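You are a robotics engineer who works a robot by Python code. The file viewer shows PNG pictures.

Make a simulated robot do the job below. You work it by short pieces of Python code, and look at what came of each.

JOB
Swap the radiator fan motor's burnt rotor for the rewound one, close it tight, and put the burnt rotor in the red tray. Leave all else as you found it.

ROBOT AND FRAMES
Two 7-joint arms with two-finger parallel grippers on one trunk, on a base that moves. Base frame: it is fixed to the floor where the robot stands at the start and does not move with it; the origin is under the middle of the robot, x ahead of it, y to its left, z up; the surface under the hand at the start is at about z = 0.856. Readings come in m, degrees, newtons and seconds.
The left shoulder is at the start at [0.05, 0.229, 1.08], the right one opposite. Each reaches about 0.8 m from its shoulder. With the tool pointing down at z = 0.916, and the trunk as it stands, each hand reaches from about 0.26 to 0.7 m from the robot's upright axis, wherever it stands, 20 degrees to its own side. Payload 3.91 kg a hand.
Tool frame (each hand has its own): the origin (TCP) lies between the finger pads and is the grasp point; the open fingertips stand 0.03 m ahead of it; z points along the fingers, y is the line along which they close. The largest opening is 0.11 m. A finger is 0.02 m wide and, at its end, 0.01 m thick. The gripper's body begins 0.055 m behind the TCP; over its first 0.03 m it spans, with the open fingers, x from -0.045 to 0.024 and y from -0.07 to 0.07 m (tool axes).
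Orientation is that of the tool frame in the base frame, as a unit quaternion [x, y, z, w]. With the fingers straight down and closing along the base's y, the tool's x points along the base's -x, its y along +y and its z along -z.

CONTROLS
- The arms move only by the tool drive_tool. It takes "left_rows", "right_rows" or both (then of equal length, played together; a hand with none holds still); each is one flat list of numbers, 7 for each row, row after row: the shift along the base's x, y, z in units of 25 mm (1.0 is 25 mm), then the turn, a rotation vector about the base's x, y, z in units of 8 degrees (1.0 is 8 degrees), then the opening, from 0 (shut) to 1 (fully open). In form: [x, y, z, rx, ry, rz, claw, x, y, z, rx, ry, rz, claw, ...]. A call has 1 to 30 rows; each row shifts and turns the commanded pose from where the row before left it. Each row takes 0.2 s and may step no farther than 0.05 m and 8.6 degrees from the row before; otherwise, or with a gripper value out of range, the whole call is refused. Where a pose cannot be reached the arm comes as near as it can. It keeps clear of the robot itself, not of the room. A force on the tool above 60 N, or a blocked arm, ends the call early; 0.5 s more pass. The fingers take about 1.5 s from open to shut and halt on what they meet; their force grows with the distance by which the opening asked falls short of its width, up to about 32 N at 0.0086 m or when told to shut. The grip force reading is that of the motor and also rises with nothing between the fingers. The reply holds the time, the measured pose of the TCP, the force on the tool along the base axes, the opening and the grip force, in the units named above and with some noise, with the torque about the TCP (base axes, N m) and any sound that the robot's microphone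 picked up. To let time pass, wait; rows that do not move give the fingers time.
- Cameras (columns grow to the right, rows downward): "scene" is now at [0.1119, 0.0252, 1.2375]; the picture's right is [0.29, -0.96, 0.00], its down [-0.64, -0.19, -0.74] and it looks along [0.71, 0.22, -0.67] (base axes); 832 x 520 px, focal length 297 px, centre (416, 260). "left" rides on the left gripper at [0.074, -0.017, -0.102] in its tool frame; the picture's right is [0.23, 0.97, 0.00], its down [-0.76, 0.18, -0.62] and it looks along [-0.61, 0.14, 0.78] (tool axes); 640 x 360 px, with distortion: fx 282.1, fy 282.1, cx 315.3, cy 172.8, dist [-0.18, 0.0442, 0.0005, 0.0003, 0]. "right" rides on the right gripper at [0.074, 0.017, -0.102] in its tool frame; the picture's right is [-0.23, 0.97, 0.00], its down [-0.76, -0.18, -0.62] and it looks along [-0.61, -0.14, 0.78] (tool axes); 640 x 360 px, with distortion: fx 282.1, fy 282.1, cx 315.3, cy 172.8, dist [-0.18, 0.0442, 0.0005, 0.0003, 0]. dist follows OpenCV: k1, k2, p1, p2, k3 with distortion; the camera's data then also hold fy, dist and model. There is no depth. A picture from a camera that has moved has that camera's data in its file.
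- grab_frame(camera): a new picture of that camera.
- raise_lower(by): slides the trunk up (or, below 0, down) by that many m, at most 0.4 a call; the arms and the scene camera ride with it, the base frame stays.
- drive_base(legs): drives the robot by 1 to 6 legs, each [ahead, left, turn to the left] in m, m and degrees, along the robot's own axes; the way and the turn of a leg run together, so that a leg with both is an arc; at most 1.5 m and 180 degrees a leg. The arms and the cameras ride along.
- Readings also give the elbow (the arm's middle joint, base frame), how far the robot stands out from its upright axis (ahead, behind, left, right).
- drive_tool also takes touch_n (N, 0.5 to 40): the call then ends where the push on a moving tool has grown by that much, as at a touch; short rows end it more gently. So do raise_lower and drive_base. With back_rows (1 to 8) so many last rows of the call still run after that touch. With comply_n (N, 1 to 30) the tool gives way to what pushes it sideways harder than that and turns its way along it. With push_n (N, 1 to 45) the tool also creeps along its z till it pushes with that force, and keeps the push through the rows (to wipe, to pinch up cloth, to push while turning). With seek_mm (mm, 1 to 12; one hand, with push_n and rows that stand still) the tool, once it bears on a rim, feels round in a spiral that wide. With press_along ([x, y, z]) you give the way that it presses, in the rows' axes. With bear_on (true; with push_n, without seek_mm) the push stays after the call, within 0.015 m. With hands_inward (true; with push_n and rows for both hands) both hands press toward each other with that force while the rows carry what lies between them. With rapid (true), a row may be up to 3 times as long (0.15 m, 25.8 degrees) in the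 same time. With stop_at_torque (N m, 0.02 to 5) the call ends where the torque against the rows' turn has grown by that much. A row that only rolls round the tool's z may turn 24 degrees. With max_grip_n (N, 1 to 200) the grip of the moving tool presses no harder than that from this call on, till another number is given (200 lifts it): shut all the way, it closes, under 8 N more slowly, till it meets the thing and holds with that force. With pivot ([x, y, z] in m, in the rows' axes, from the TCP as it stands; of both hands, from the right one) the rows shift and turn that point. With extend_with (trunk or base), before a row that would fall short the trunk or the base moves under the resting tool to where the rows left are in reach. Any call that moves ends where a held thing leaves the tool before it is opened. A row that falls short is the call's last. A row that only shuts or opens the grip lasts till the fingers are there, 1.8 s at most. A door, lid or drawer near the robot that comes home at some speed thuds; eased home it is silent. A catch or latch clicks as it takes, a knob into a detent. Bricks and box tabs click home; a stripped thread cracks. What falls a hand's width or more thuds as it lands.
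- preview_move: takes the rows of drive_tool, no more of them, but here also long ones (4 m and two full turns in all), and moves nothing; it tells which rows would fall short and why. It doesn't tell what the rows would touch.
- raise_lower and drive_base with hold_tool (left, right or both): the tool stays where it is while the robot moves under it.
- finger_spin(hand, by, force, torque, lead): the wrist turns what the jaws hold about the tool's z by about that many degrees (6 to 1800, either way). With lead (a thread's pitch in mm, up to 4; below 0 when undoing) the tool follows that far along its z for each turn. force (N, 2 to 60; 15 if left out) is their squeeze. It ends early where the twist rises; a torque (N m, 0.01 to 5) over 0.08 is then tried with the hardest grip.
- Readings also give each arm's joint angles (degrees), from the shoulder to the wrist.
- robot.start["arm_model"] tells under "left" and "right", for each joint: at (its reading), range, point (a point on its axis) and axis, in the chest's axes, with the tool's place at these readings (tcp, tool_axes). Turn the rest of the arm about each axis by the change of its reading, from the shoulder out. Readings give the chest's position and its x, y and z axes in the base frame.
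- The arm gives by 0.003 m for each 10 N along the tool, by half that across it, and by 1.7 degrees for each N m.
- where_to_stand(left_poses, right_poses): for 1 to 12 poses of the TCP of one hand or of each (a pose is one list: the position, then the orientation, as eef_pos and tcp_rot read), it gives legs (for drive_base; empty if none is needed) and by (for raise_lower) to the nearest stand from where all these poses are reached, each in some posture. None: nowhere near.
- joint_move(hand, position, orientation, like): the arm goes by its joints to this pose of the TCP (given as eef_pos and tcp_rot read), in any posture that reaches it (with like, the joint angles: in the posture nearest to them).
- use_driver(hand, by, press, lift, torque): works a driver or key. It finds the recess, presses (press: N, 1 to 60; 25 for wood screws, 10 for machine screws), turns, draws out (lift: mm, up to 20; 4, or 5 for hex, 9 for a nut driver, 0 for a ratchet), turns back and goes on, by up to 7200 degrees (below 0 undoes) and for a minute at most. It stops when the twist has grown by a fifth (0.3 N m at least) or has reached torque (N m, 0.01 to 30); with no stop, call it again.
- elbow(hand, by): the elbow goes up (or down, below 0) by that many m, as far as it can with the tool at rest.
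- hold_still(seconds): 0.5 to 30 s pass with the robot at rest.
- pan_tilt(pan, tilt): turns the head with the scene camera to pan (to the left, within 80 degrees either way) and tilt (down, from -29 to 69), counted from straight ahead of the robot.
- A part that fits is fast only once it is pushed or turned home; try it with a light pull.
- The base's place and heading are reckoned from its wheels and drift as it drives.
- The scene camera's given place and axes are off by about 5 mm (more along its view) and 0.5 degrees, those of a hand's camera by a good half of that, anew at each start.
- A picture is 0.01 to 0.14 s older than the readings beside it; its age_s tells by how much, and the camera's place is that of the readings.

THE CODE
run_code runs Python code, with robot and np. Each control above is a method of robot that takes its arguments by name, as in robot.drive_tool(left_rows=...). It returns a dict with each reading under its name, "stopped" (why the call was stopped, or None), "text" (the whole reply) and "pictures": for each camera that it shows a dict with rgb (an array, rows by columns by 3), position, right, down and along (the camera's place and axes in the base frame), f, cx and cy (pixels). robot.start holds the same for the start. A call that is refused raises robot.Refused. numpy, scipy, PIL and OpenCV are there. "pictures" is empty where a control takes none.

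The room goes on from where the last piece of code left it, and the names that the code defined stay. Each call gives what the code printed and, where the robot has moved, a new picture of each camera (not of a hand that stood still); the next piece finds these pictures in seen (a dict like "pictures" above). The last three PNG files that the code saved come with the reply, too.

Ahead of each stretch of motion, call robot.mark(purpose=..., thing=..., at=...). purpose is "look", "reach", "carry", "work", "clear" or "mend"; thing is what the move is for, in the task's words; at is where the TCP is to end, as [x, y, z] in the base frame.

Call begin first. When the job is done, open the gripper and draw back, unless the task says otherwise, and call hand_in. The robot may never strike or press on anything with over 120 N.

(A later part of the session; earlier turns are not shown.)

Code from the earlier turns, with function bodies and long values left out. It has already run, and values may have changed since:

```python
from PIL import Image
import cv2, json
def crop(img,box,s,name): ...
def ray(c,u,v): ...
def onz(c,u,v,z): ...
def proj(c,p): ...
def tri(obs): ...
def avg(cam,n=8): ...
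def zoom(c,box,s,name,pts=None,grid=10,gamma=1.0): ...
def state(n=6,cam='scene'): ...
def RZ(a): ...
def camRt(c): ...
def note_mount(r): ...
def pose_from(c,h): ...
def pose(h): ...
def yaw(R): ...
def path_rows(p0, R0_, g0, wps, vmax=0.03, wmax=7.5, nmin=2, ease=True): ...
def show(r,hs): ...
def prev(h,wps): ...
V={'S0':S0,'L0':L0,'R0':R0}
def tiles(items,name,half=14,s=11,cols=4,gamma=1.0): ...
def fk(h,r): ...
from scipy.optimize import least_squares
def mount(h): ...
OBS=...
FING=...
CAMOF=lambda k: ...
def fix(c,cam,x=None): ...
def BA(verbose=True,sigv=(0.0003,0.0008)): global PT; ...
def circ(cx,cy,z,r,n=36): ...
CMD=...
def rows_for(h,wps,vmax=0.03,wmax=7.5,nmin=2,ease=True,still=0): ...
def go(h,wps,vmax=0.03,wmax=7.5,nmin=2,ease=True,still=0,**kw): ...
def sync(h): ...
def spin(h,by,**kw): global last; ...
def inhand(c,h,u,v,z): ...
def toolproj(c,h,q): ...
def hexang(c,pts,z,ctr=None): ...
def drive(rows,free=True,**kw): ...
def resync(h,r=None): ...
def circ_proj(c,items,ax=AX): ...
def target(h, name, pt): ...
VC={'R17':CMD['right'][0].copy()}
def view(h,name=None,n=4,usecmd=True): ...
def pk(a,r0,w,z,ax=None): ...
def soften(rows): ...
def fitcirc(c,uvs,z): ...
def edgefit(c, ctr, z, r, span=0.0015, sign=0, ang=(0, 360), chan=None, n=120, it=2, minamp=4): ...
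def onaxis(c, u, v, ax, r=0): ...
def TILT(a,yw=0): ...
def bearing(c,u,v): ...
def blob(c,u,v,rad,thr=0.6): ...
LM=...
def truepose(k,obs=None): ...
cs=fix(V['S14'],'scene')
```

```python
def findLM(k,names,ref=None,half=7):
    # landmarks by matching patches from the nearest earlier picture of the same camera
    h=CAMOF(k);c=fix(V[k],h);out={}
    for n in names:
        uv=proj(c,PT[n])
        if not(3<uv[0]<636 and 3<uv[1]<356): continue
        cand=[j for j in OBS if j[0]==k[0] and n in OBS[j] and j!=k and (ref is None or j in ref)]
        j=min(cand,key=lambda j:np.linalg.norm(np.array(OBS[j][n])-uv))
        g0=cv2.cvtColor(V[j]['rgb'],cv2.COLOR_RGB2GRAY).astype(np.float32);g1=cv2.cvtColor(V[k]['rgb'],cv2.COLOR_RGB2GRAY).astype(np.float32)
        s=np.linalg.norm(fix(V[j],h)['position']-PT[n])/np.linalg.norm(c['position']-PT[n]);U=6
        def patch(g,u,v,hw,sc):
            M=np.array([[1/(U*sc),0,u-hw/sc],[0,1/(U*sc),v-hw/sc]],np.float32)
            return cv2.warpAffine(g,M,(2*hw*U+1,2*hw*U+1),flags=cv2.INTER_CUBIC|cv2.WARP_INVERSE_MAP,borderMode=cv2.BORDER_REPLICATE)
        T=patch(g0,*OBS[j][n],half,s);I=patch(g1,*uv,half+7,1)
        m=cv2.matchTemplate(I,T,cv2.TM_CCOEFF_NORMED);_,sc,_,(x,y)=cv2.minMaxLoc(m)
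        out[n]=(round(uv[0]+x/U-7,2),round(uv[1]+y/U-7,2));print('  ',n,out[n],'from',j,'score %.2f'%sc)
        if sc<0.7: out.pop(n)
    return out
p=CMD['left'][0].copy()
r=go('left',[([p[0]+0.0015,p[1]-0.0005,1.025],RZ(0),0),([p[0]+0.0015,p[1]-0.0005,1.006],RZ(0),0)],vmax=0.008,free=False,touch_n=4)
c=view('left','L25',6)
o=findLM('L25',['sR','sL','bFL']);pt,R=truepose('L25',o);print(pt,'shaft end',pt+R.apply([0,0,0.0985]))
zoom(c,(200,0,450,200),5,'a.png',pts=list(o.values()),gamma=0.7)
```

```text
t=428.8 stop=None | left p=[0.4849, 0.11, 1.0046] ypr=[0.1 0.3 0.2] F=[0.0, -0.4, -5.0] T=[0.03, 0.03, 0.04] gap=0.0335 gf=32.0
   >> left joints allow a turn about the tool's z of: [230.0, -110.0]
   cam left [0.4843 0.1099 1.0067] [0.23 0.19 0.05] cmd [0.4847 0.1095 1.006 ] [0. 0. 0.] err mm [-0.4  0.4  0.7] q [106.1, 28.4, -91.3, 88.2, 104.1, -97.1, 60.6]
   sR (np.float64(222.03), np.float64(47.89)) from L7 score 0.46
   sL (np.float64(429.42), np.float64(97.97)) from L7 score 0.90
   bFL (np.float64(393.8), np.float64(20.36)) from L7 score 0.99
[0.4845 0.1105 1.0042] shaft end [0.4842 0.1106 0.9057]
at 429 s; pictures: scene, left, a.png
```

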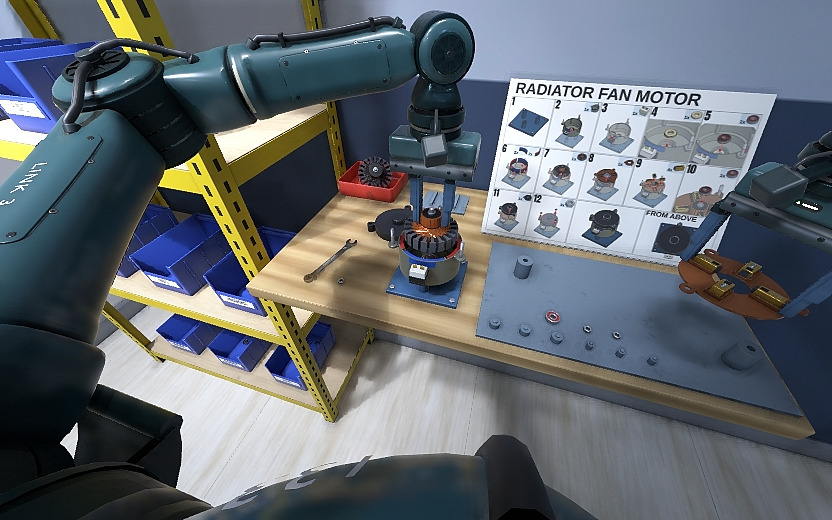

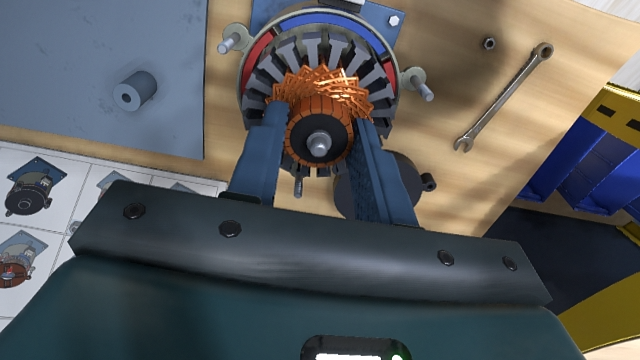

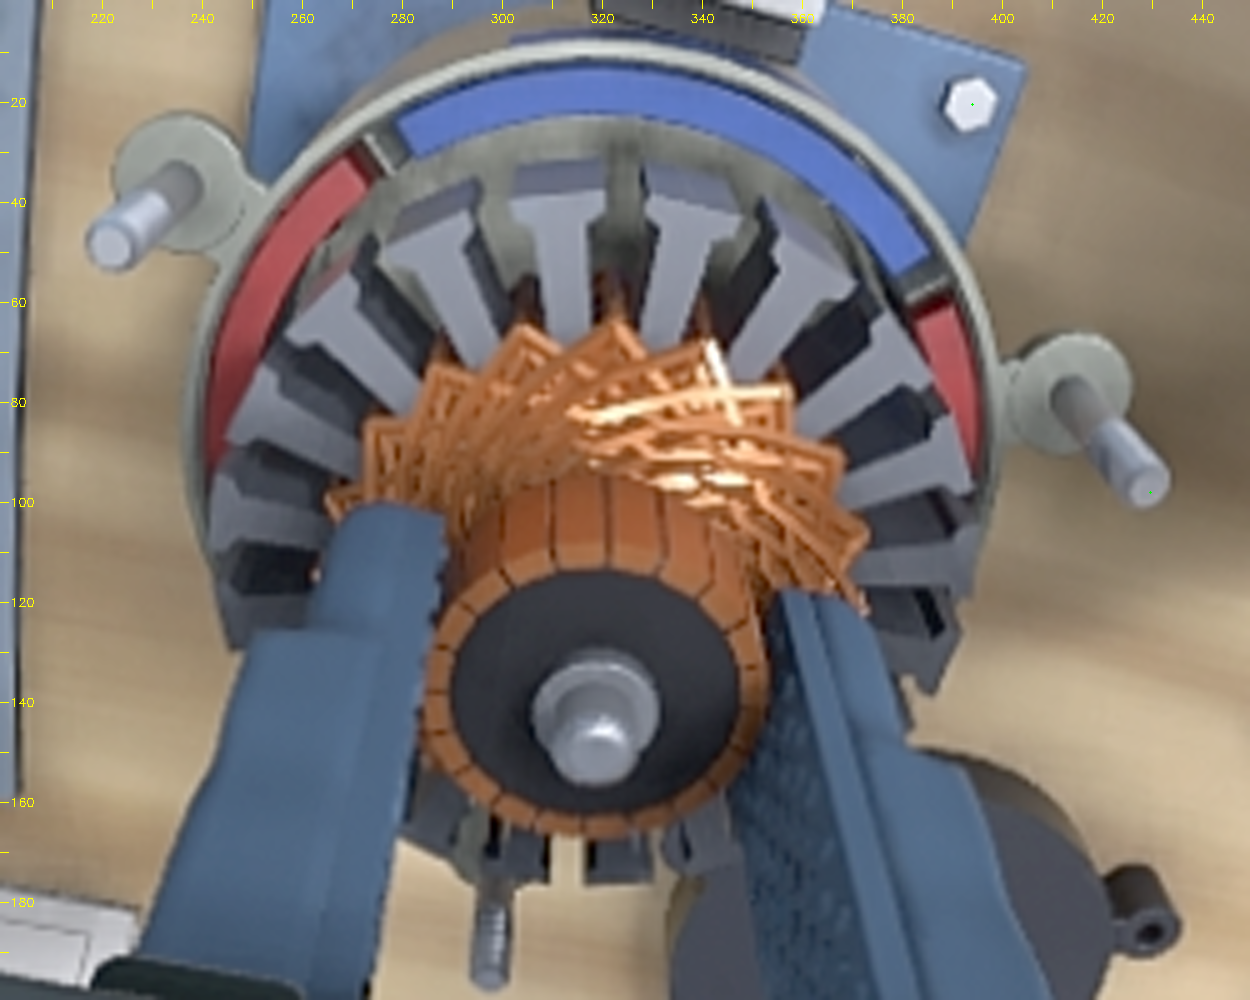

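```python
p=CMD['left'][0].copy();q=p+[-0.0005,-0.0003,0]
r=go('left',[([q[0],q[1],1.003],RZ(0),0),([q[0],q[1],0.966],RZ(0),0)],vmax=0.0025,ease=False,free=False,touch_n=6)
c=view('left','L26',6)
o=findLM('L26',['sR','sL','bFL'],ref=['L14','L16','L17']);pt,R=truepose('L26',o);print(pt,'shaft end',pt+R.apply([0,0,0.0985]))
zoom(c,(200,0,450,200),5,'a.png',pts=list(o.values()),gamma=0.7)
```

```text
t=432.8 stop=stopped in row 17 (left hand): the force on the tool changed by as much as was asked; the commanded pose now lies on the row's line, as far along as the tool got | left p=[0.4835, 0.1102, 0.9691] ypr=[0.1 0.3 0.2] F=[-0.4, -0.1, -2.0] T=[-0.02, 0.08, -0.03] gap=0.0335 gf=32.0
   >> left joints allow a turn about the tool's z of: [230.0, -110.0] / stopped in row 17 (left hand): the force on the tool changed by as much as was asked; the commanded pose now lies on the row's line, as far along as the tool got
   cam left [0.4837 0.1096 0.9703] [0.18 0.25 0.04] cmd [0.4842 0.1092 0.9702] [-0.  0. -0.] err mm [-0.5  0.4  0.1] q [103.7, 29.2, -93.6, 90.4, 102.1, -93.3, 61.3]
   sR (np.float64(197.22), np.float64(74.52)) from L16 score 0.96
   sL (np.float64(454.65), np.float64(129.74)) from L17 score 0.46
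   bFL (np.float64(405.88), np.float64(29.19)) from L16 score 0.99
[0.4838 0.1099 0.9698] shaft end [0.4834 0.11   0.8713]
at 433 s; pictures: scene, left, a.png
```

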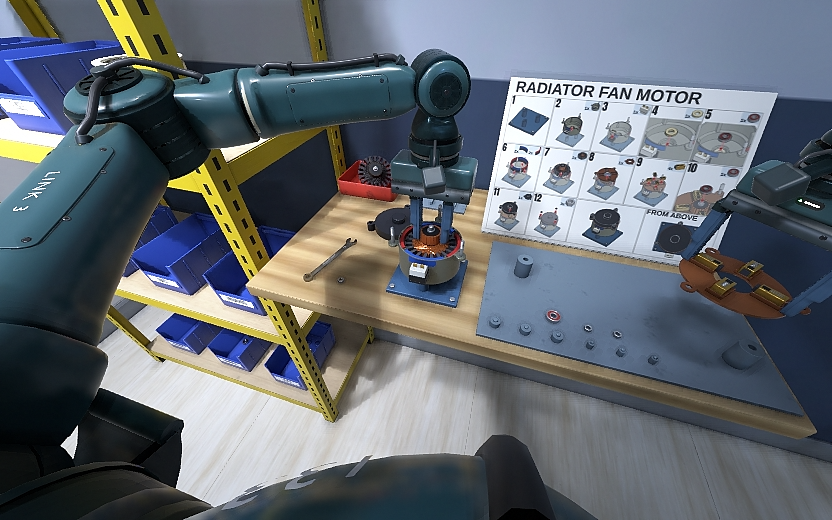

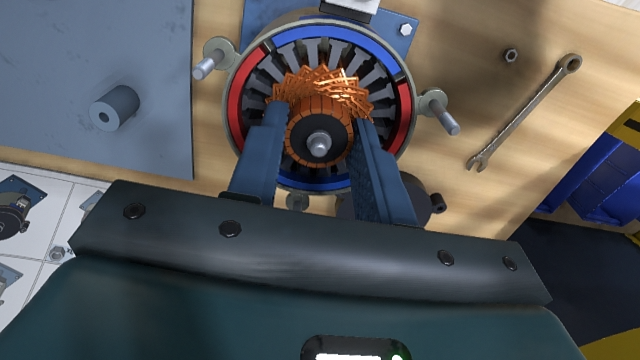

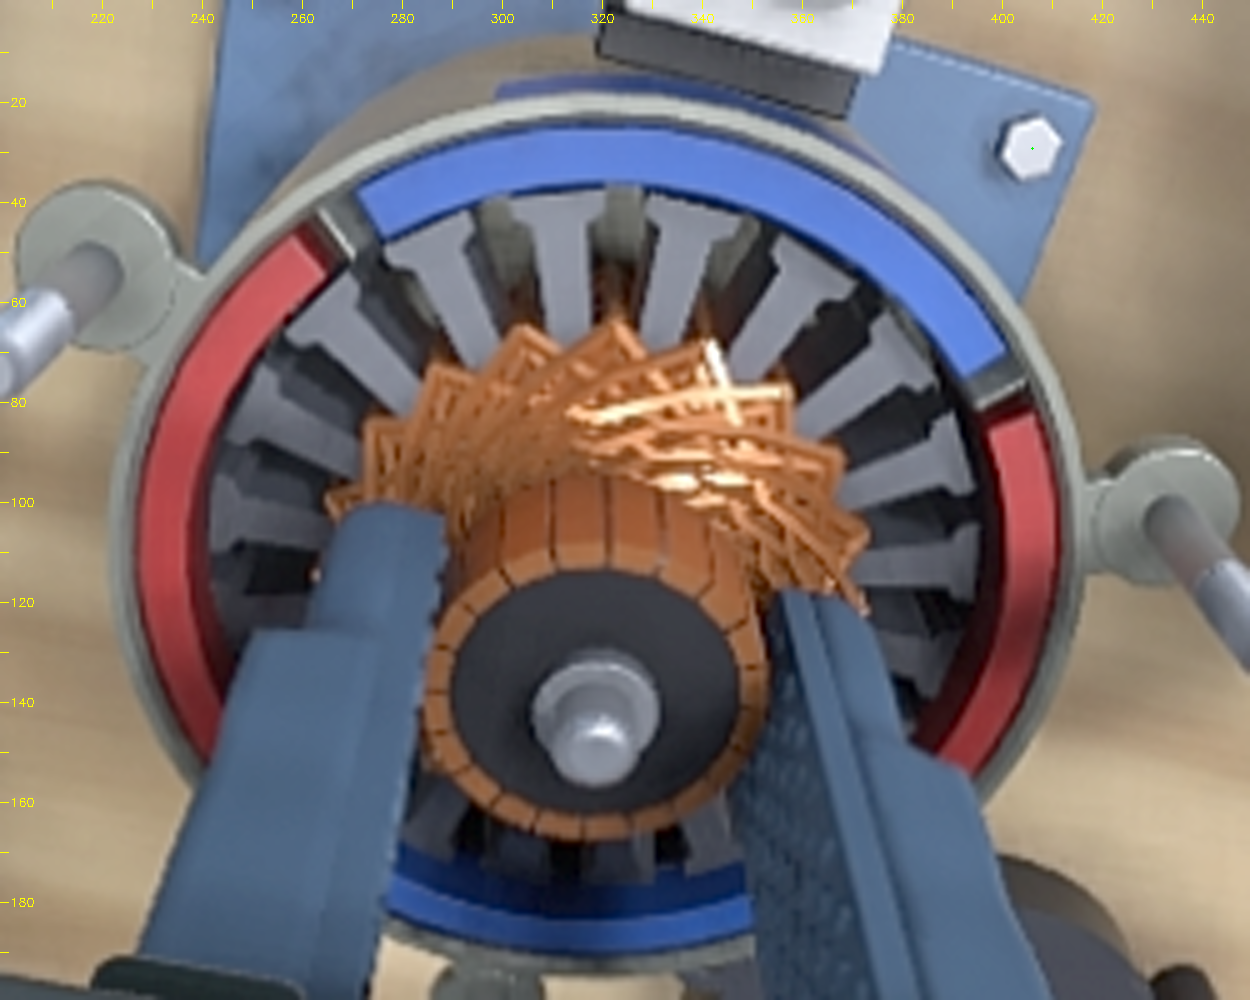

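```python
robot.mark(purpose='work',thing='rewound rotor',at=list(CMD['left'][0]))
p=CMD['left'][0].copy()
r=go('left',[(p+[0,0,-0.0036],None,0)],vmax=0.0012,ease=False,free=False,still=2)
c=view('left','L27',4)
o=findLM('L27',['sR','bFL'],ref=['L16']);pt,R=truepose('L27',o);print(pt,'shaft end',pt+R.apply([0,0,0.0985]))
zoom(c,(200,0,450,200),4,'a.png',pts=list(o.values()),gamma=0.7)
```

```text
t=434.1 stop=None | left p=[0.4833, 0.1102, 0.969] ypr=[0.1 0.2 0.2] F=[-0.4, 0.5, 4.0] T=[-0.01, 0.03, 0.02] gap=0.0335 gf=31.2
   >> left joints allow a turn about the tool's z of: [230.0, -110.0]
   cam left [0.4836 0.1096 0.9703] [0.19 0.14 0.03] cmd [0.4842 0.1092 0.9666] [-0.  0. -0.] err mm [-0.6  0.4  3.7] q [103.6, 29.2, -93.6, 90.4, 102.0, -93.2, 61.3]
   sR (np.float64(197.2), np.float64(74.91)) from L16 score 0.95
   bFL (np.float64(406.14), np.float64(29.19)) from L16 score 0.99
[0.4837 0.1099 0.9697] shaft end [0.4835 0.1099 0.8712]
at 434 s; pictures: scene, a.png
```

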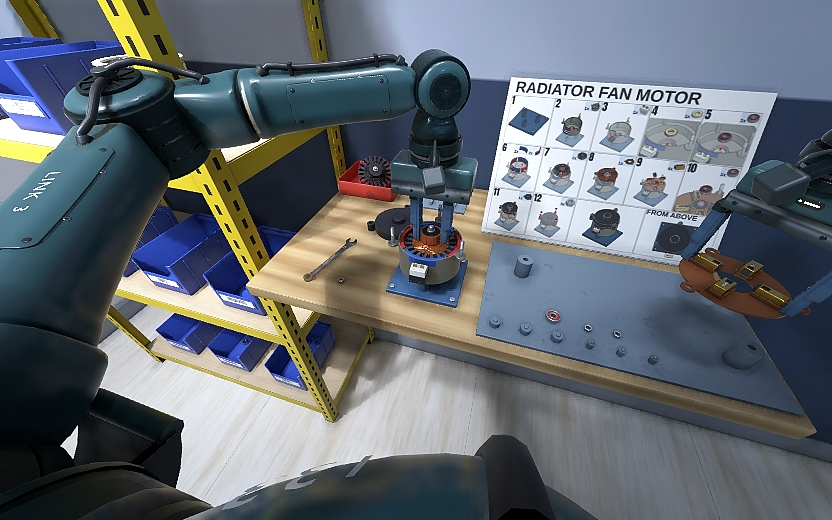

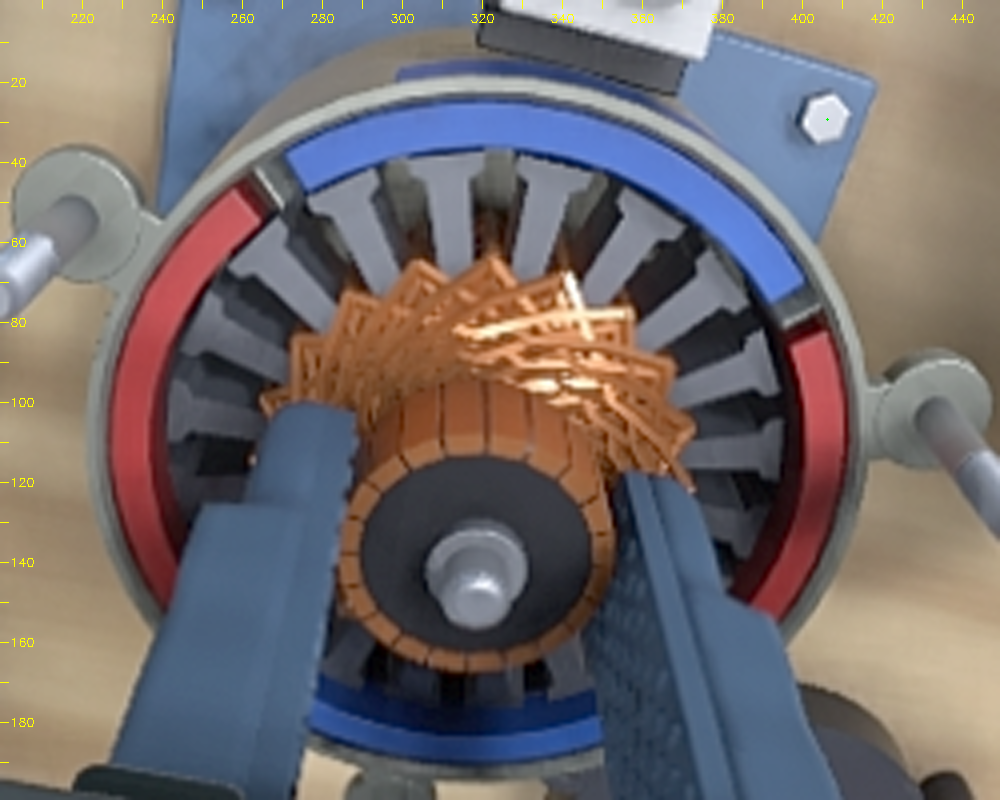

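```python
robot.mark(purpose='clear',thing='rewound rotor',at=[0.58,0.285,1.02])
r=drive({'left':[[0,0,0.08,0,0,0,0],[0,0,0.04,0,0,0,0.42],[0,0,0,0,0,0,0.42]]},free=False)
c=view('left','L28',4)
p=CMD['left'][0].copy()
rl=rows_for('left',[([p[0],p[1],1.015],RZ(0),0.42),([0.51,0.16,1.03],RZ(0),0.42),([0.58,0.285,1.02],RZ(0),0.42)],vmax=0.026)
rr=soften(rows_for('right',[([0.47,-0.15,1.022],RZ(-45),0.7),([0.478,0.06,1.027],RZ(-45),0.7),([0.4827,0.1115,1.02],RZ(-45),0.7),([0.4827,0.1115,1.0056],RZ(-45),0.7)],vmax=0.022))
robot.mark(purpose='carry',thing='brush plate',at=[0.4827,0.1115,0.9716])
r=drive({'left':rl,'right':rr})
c=view('right','R29',6)
def pair(k1,k2,box,s,name,gamma=0.75):
    zoom(V[k1],box,s,'_1.png',gamma=gamma);zoom(V[k2],box,s,'_2.png',gamma=gamma)
    a=np.array(Image.open('_1.png'));b=np.array(Image.open('_2.png'))
    import os;os.remove('_1.png');os.remove('_2.png')
    Image.fromarray(np.hstack([a,b]) if a.shape[0]>a.shape[1]*0.9 else np.vstack([a,b])).save(name)
zoom(c,(180,0,450,210),5,'a.png',gamma=0.75)
V['S15']=avg('scene',4);zoom(V['S15'],(380,190,480,285),10,'c.png',gamma=0.75)
```

```text
t=435.2 stop=None | left p=[0.4834, 0.1102, 0.969] ypr=[0.1 0.2 0.2] F=[-0.5, -0.5, -0.6] T=[0.05, -0.04, -0.03] gap=0.0463 gf=0.0
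   >> left joints allow a turn about the tool's z of: [230.0, -110.0]
   cam left [0.4836 0.1096 0.9702] [0.2  0.16 0.02] cmd [0.4842 0.1092 0.9696] [-0.  0. -0.] err mm [-0.6  0.4  0.6] q [103.6, 29.2, -93.6, 90.4, 102.0, -93.3, 61.4]
t=440.1 stop=None | left p=[0.5775, 0.289, 1.0201] ypr=[0.1 0.2 0.2] F=[-0.1, 0.6, 0.0] T=[0.0, 0.02, 0.03] gap=0.0463 gf=0.0 | right p=[0.4814, 0.1102, 1.0044] ypr=[-44.9  -0.3   0. ] F=[0.2, -0.7, -0.4] T=[-0.03, 0.0, -0.02] gap=0.0943 gf=31.2
   >> left joints allow a turn about the tool's z of: [190.0, -150.0] / right joints allow a turn about the tool's z of: [250.0, -100.0]
   cam left [0.5806 0.287  1.0231] [0.24 0.05 0.02] cmd [0.58  0.285 1.02 ] [ 0.  0. -0.] err mm [0.6 2.  3.1] q [106.6, 35.1, -94.2, 59.2, 98.9, -101.7, 24.7]
   cam right [0.4822 0.1115 1.0061] [-45.02  -0.18  -0.11] cmd [0.4827 0.1115 1.0056] [-45.   0.  -0.] err mm [-0.5  0.   0.5] q [106.1, -10.9, -90.8, 53.7, -75.2, 96.2, -69.9]
at 440 s; pictures: scene, right, left, a.png, c.png
```

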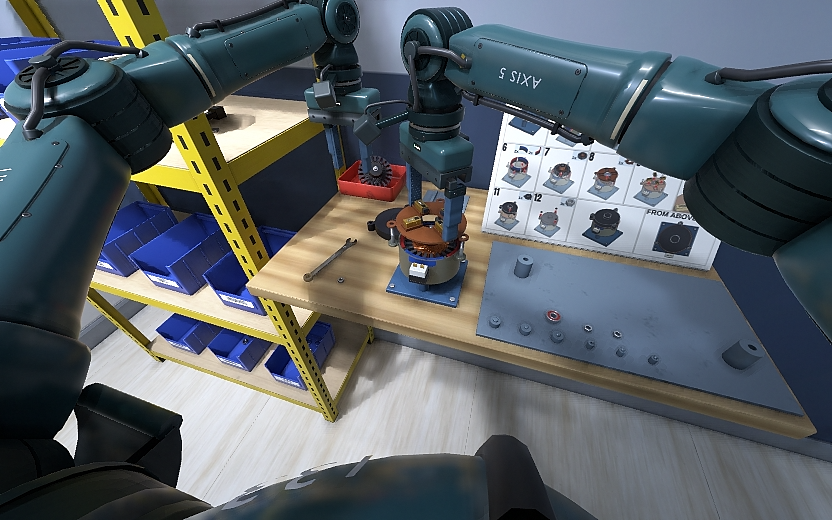

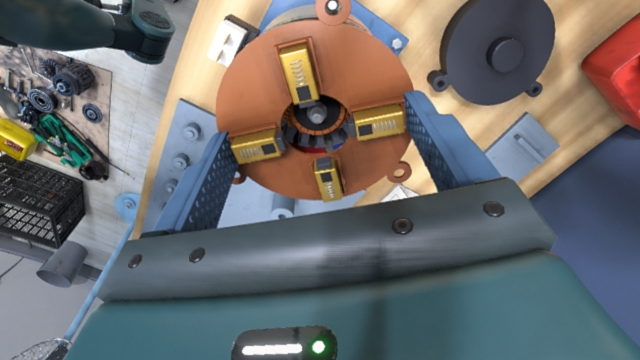

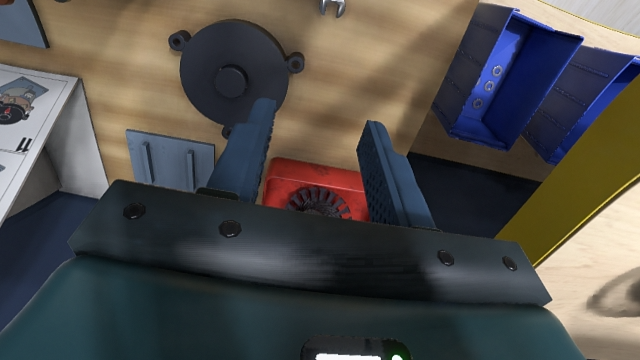

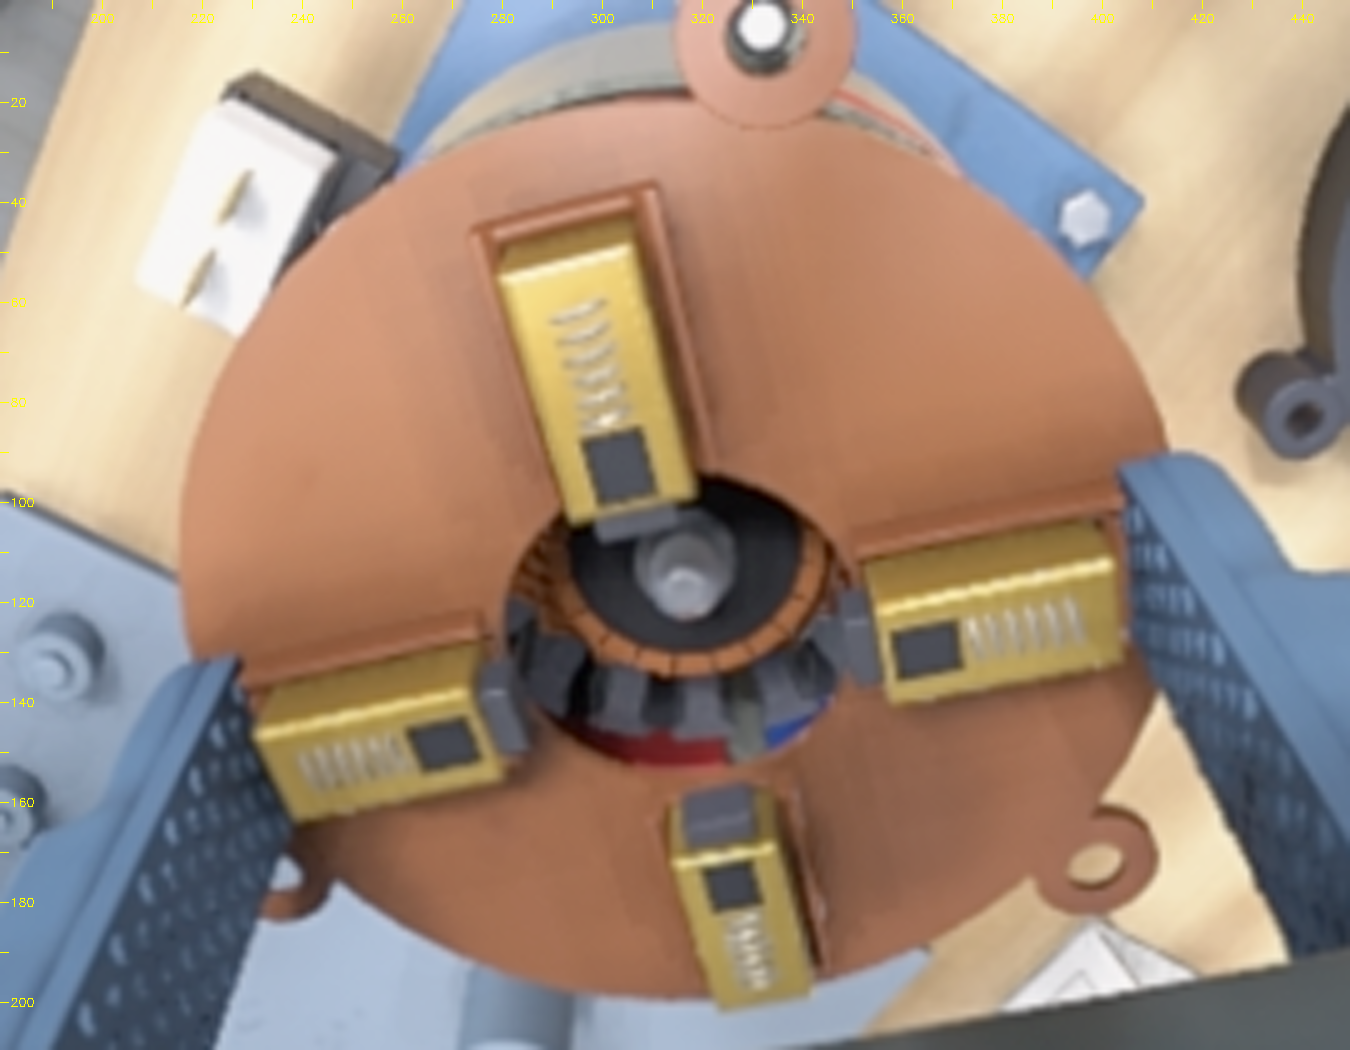

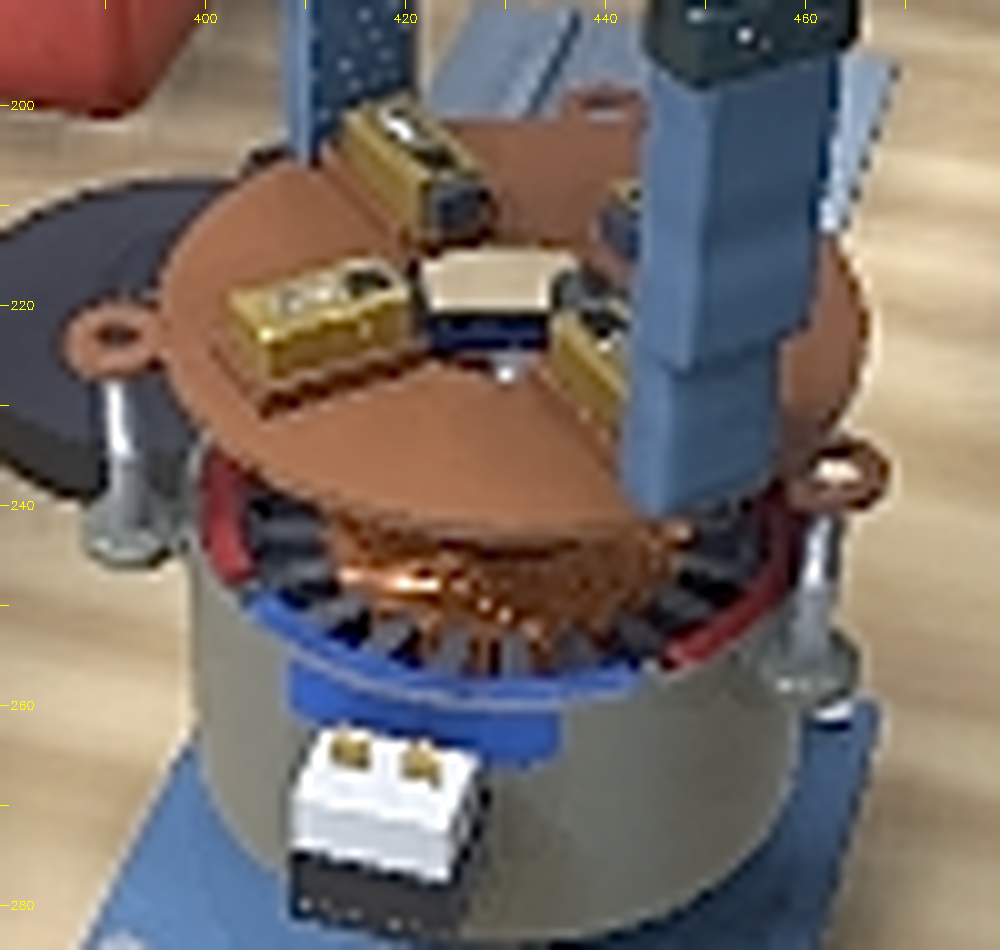

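```python
p=CMD['right'][0].copy();print(p)
r=go('right',[([p[0]+0.0002,p[1]+0.0003,0.9836],RZ(-45),0.7)],vmax=0.003,ease=False,touch_n=3,free=False)
c=view('right','R30',6)
pair('R26','R30',(255,70,385,200),5.2,'a.png')
zoom(c,(180,0,450,210),4.5,'b.png',gamma=0.75)
```

```text
[0.4825 0.1113 1.0055]
t=442.0 stop=None | right p=[0.4815, 0.1122, 0.9827] ypr=[-44.9  -0.3   0. ] F=[0.2, -0.3, -0.6] T=[-0.03, -0.01, -0.04] gap=0.0943 gf=31.7
   >> right joints allow a turn about the tool's z of: [250.0, -100.0]
   cam right [0.483  0.1113 0.9829] [-45.01  -0.31  -0.03] cmd [0.4827 0.1116 0.9836] [-45.   0.  -0.] err mm [ 0.4 -0.4 -0.7] q [104.1, -10.3, -91.9, 55.7, -76.2, 94.1, -68.9]
at 442 s; pictures: scene, right, a.png, b.png
```

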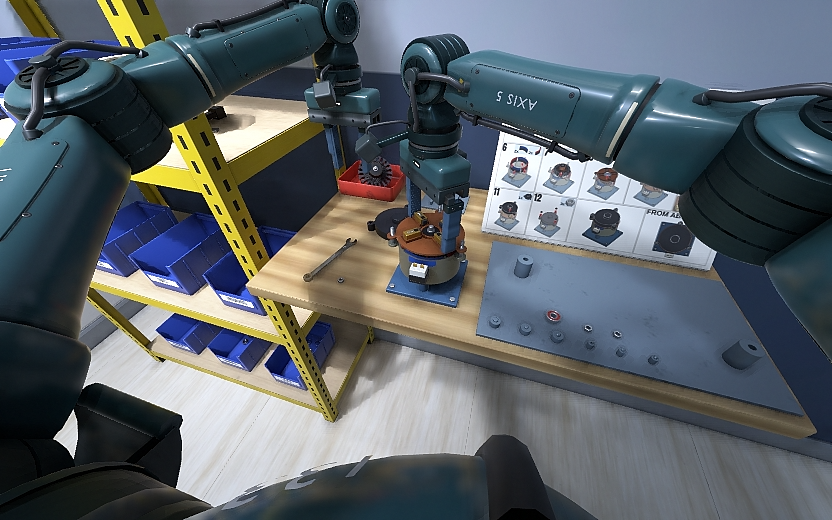

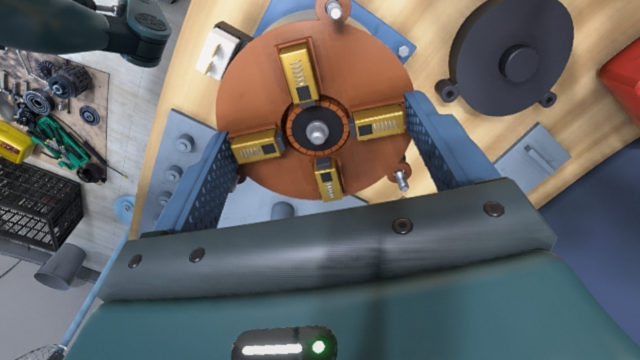

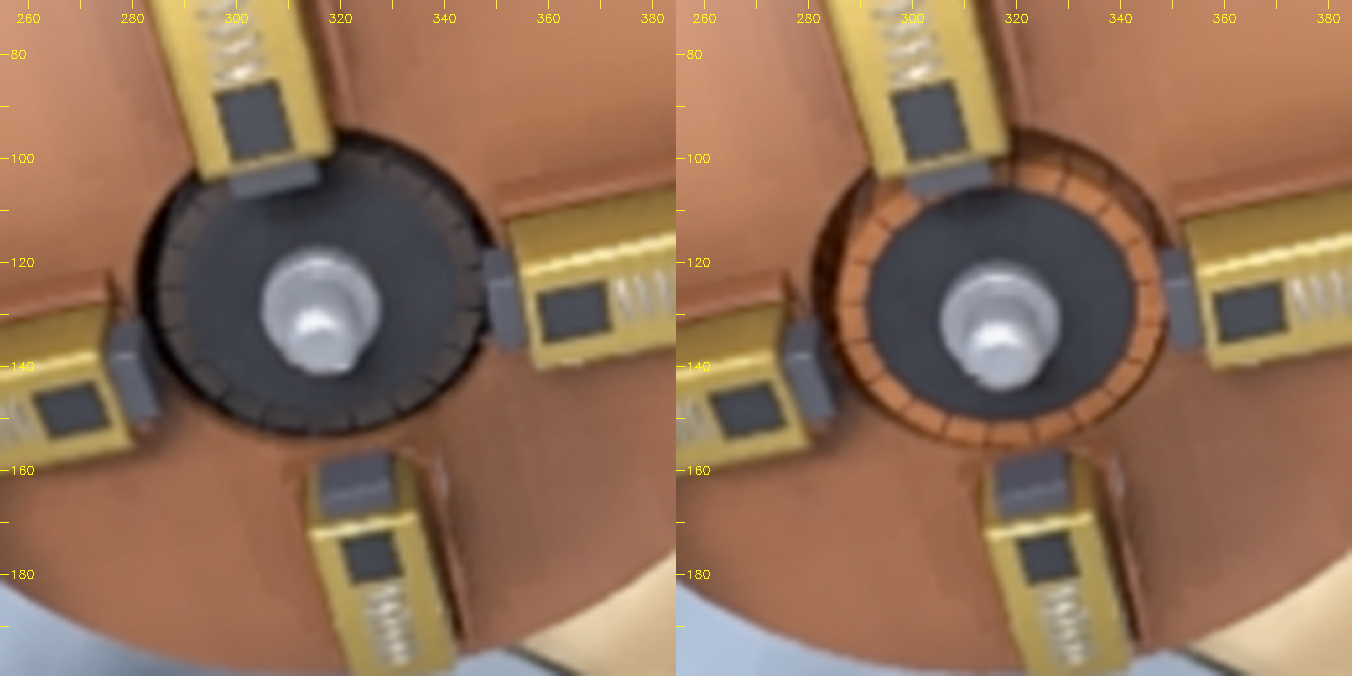

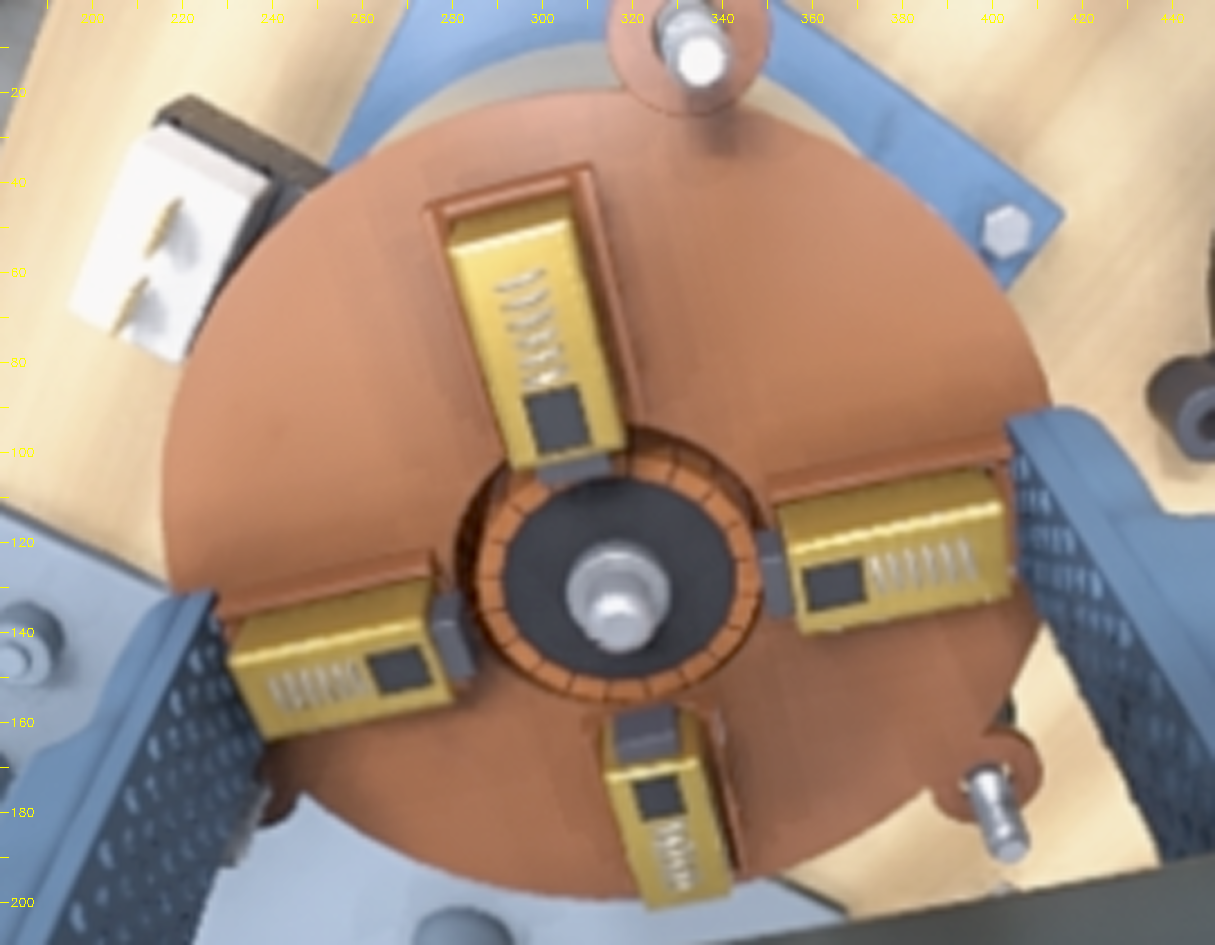

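```python
p=CMD['right'][0].copy()
r=go('right',[(p+[0.0003,0.0003,-0.001],RZ(-45),0.7),(p+[0.0003,0.0003,-0.005],RZ(-45),0.7)],vmax=0.0012,ease=False,touch_n=3,free=False)
c=view('right','R31',6)
pair('R30','R31',(215,25,415,205),3.4,'a.png')
zoom(c,(255,70,385,200),8,'b.png',gamma=0.75)
```

```text
t=443.4 stop=None | right p=[0.4826, 0.112, 0.9794] ypr=[-44.9  -0.3   0. ] F=[-0.9, -0.5, 0.3] T=[0.0, -0.01, 0.01] gap=0.0943 gf=31.4
   >> right joints allow a turn about the tool's z of: [250.0, -100.0]
   cam right [0.4838 0.1125 0.9803] [-45.    -0.23  -0.09] cmd [0.483  0.1119 0.9786] [-45.   0.  -0.] err mm [0.8 0.5 1.7] q [103.6, -10.3, -92.2, 55.6, -76.5, 93.7, -68.9]
at 443 s; pictures: scene, right, a.png, b.png
```

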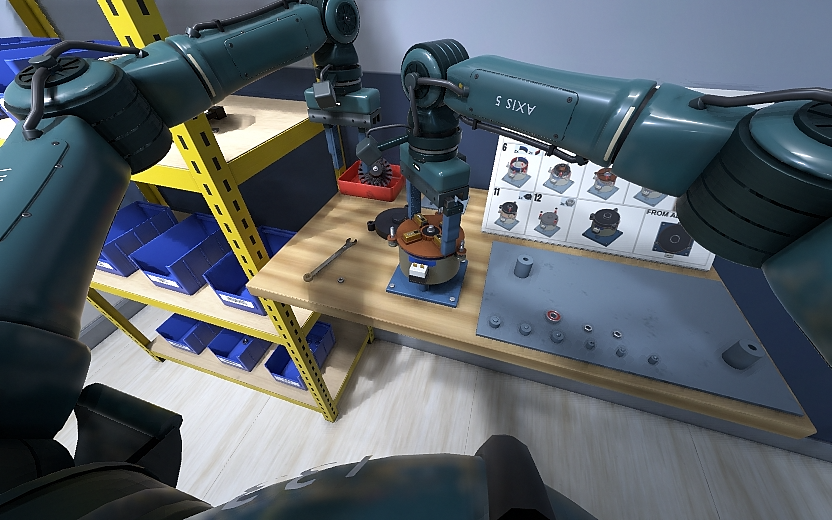

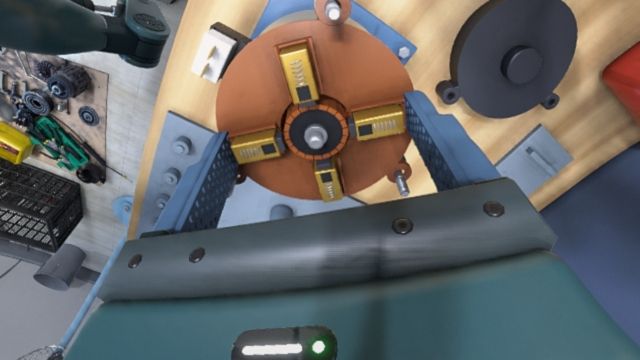

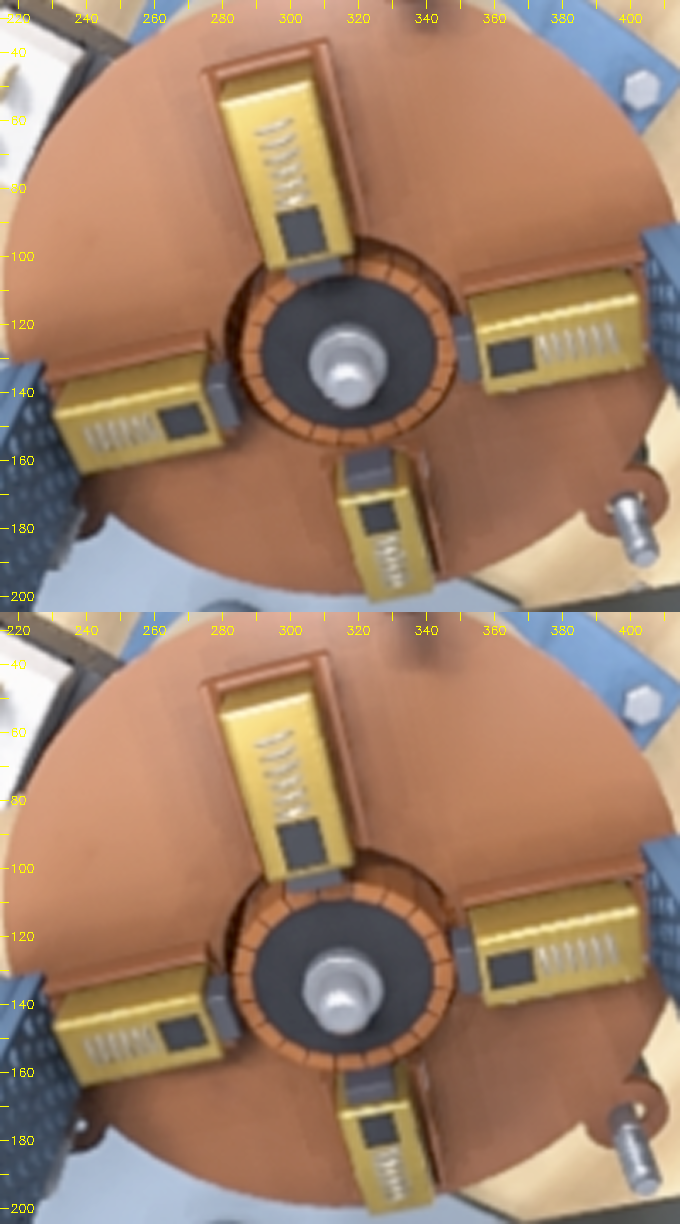

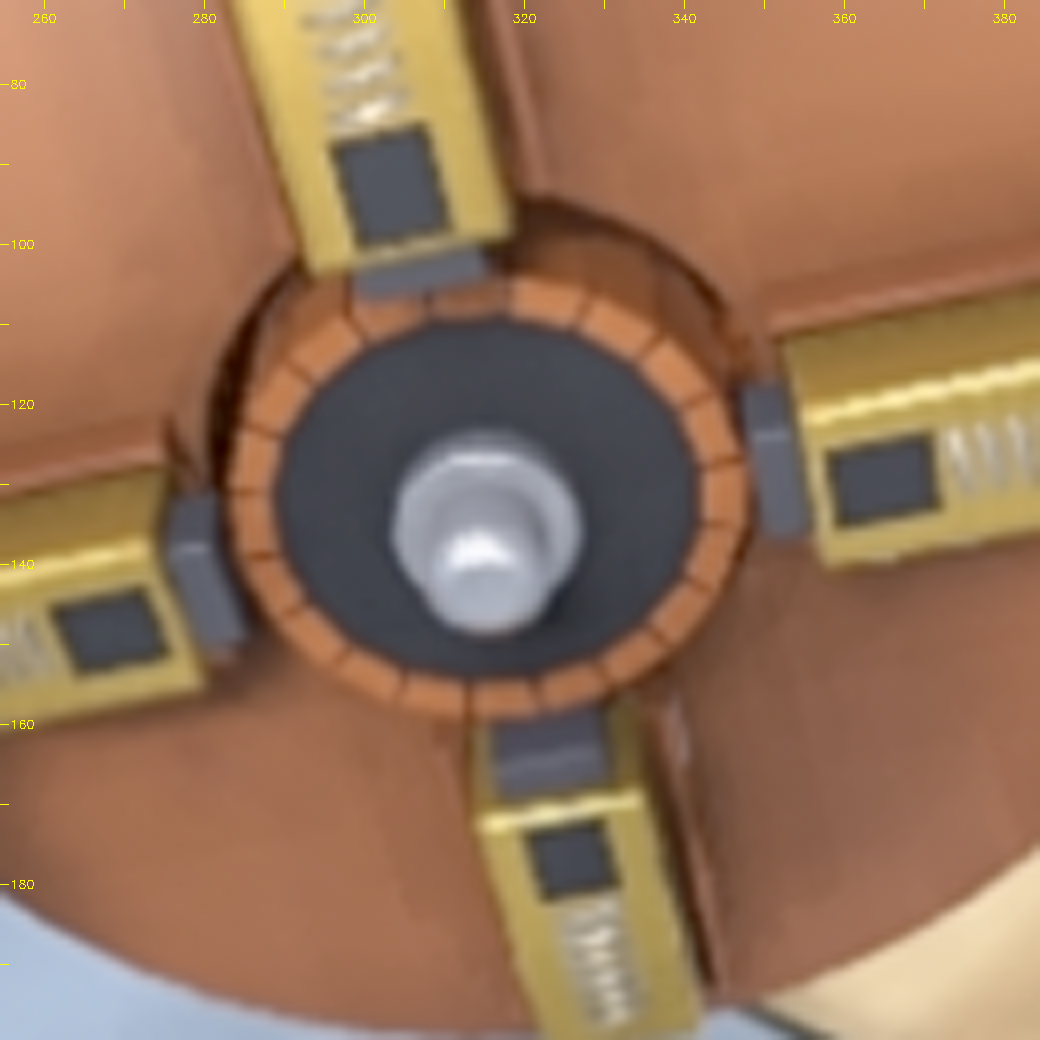

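```python
p=CMD['right'][0].copy()
r=go('right',[([p[0]-0.0002,p[1]-0.0002,0.967],RZ(-45),0.7)],vmax=0.002,ease=False,touch_n=6,free=False)
c=view('right','R32',6)
pair('R25','R32',(195,0,425,205),3.1,'a.png')
print(blob(V['R25'],407.5,54,8),blob(V['R32'],407.5,54,8),blob(V['R25'],337.5,15.5,7),blob(V['R32'],337.5,15.5,7))
```

```text
t=445.4 stop=stopped in row 6 (right hand): the force on the tool changed by as much as was asked; the commanded pose now lies on the row's line, as far along as the tool got | right p=[0.4827, 0.1115, 0.9712] ypr=[-44.9  -0.2  -0.1] F=[0.1, 0.0, 0.7] T=[0.02, 0.03, 0.0] gap=0.0943 gf=30.9
   >> right joints allow a turn about the tool's z of: [250.0, -100.0] / stopped in row 6 (right hand): the force on the tool changed by as much as was asked; the commanded pose now lies on the row's line, as far along as the tool got
   cam right [0.4848 0.112  0.9714] [-44.92  -0.26  -0.04] cmd [0.4829 0.1118 0.9714] [-45.   0.  -0.] err mm [ 1.9  0.2 -0. ] q [102.9, -10.2, -92.6, 56.2, -76.9, 93.0, -68.7]
(np.float64(407.58), np.float64(54.09)) (np.float64(406.39), np.float64(53.74)) (np.float64(337.18), np.float64(15.35)) (np.float64(334.7), np.float64(15.29))
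at 445 s; pictures: scene, right, a.png
```

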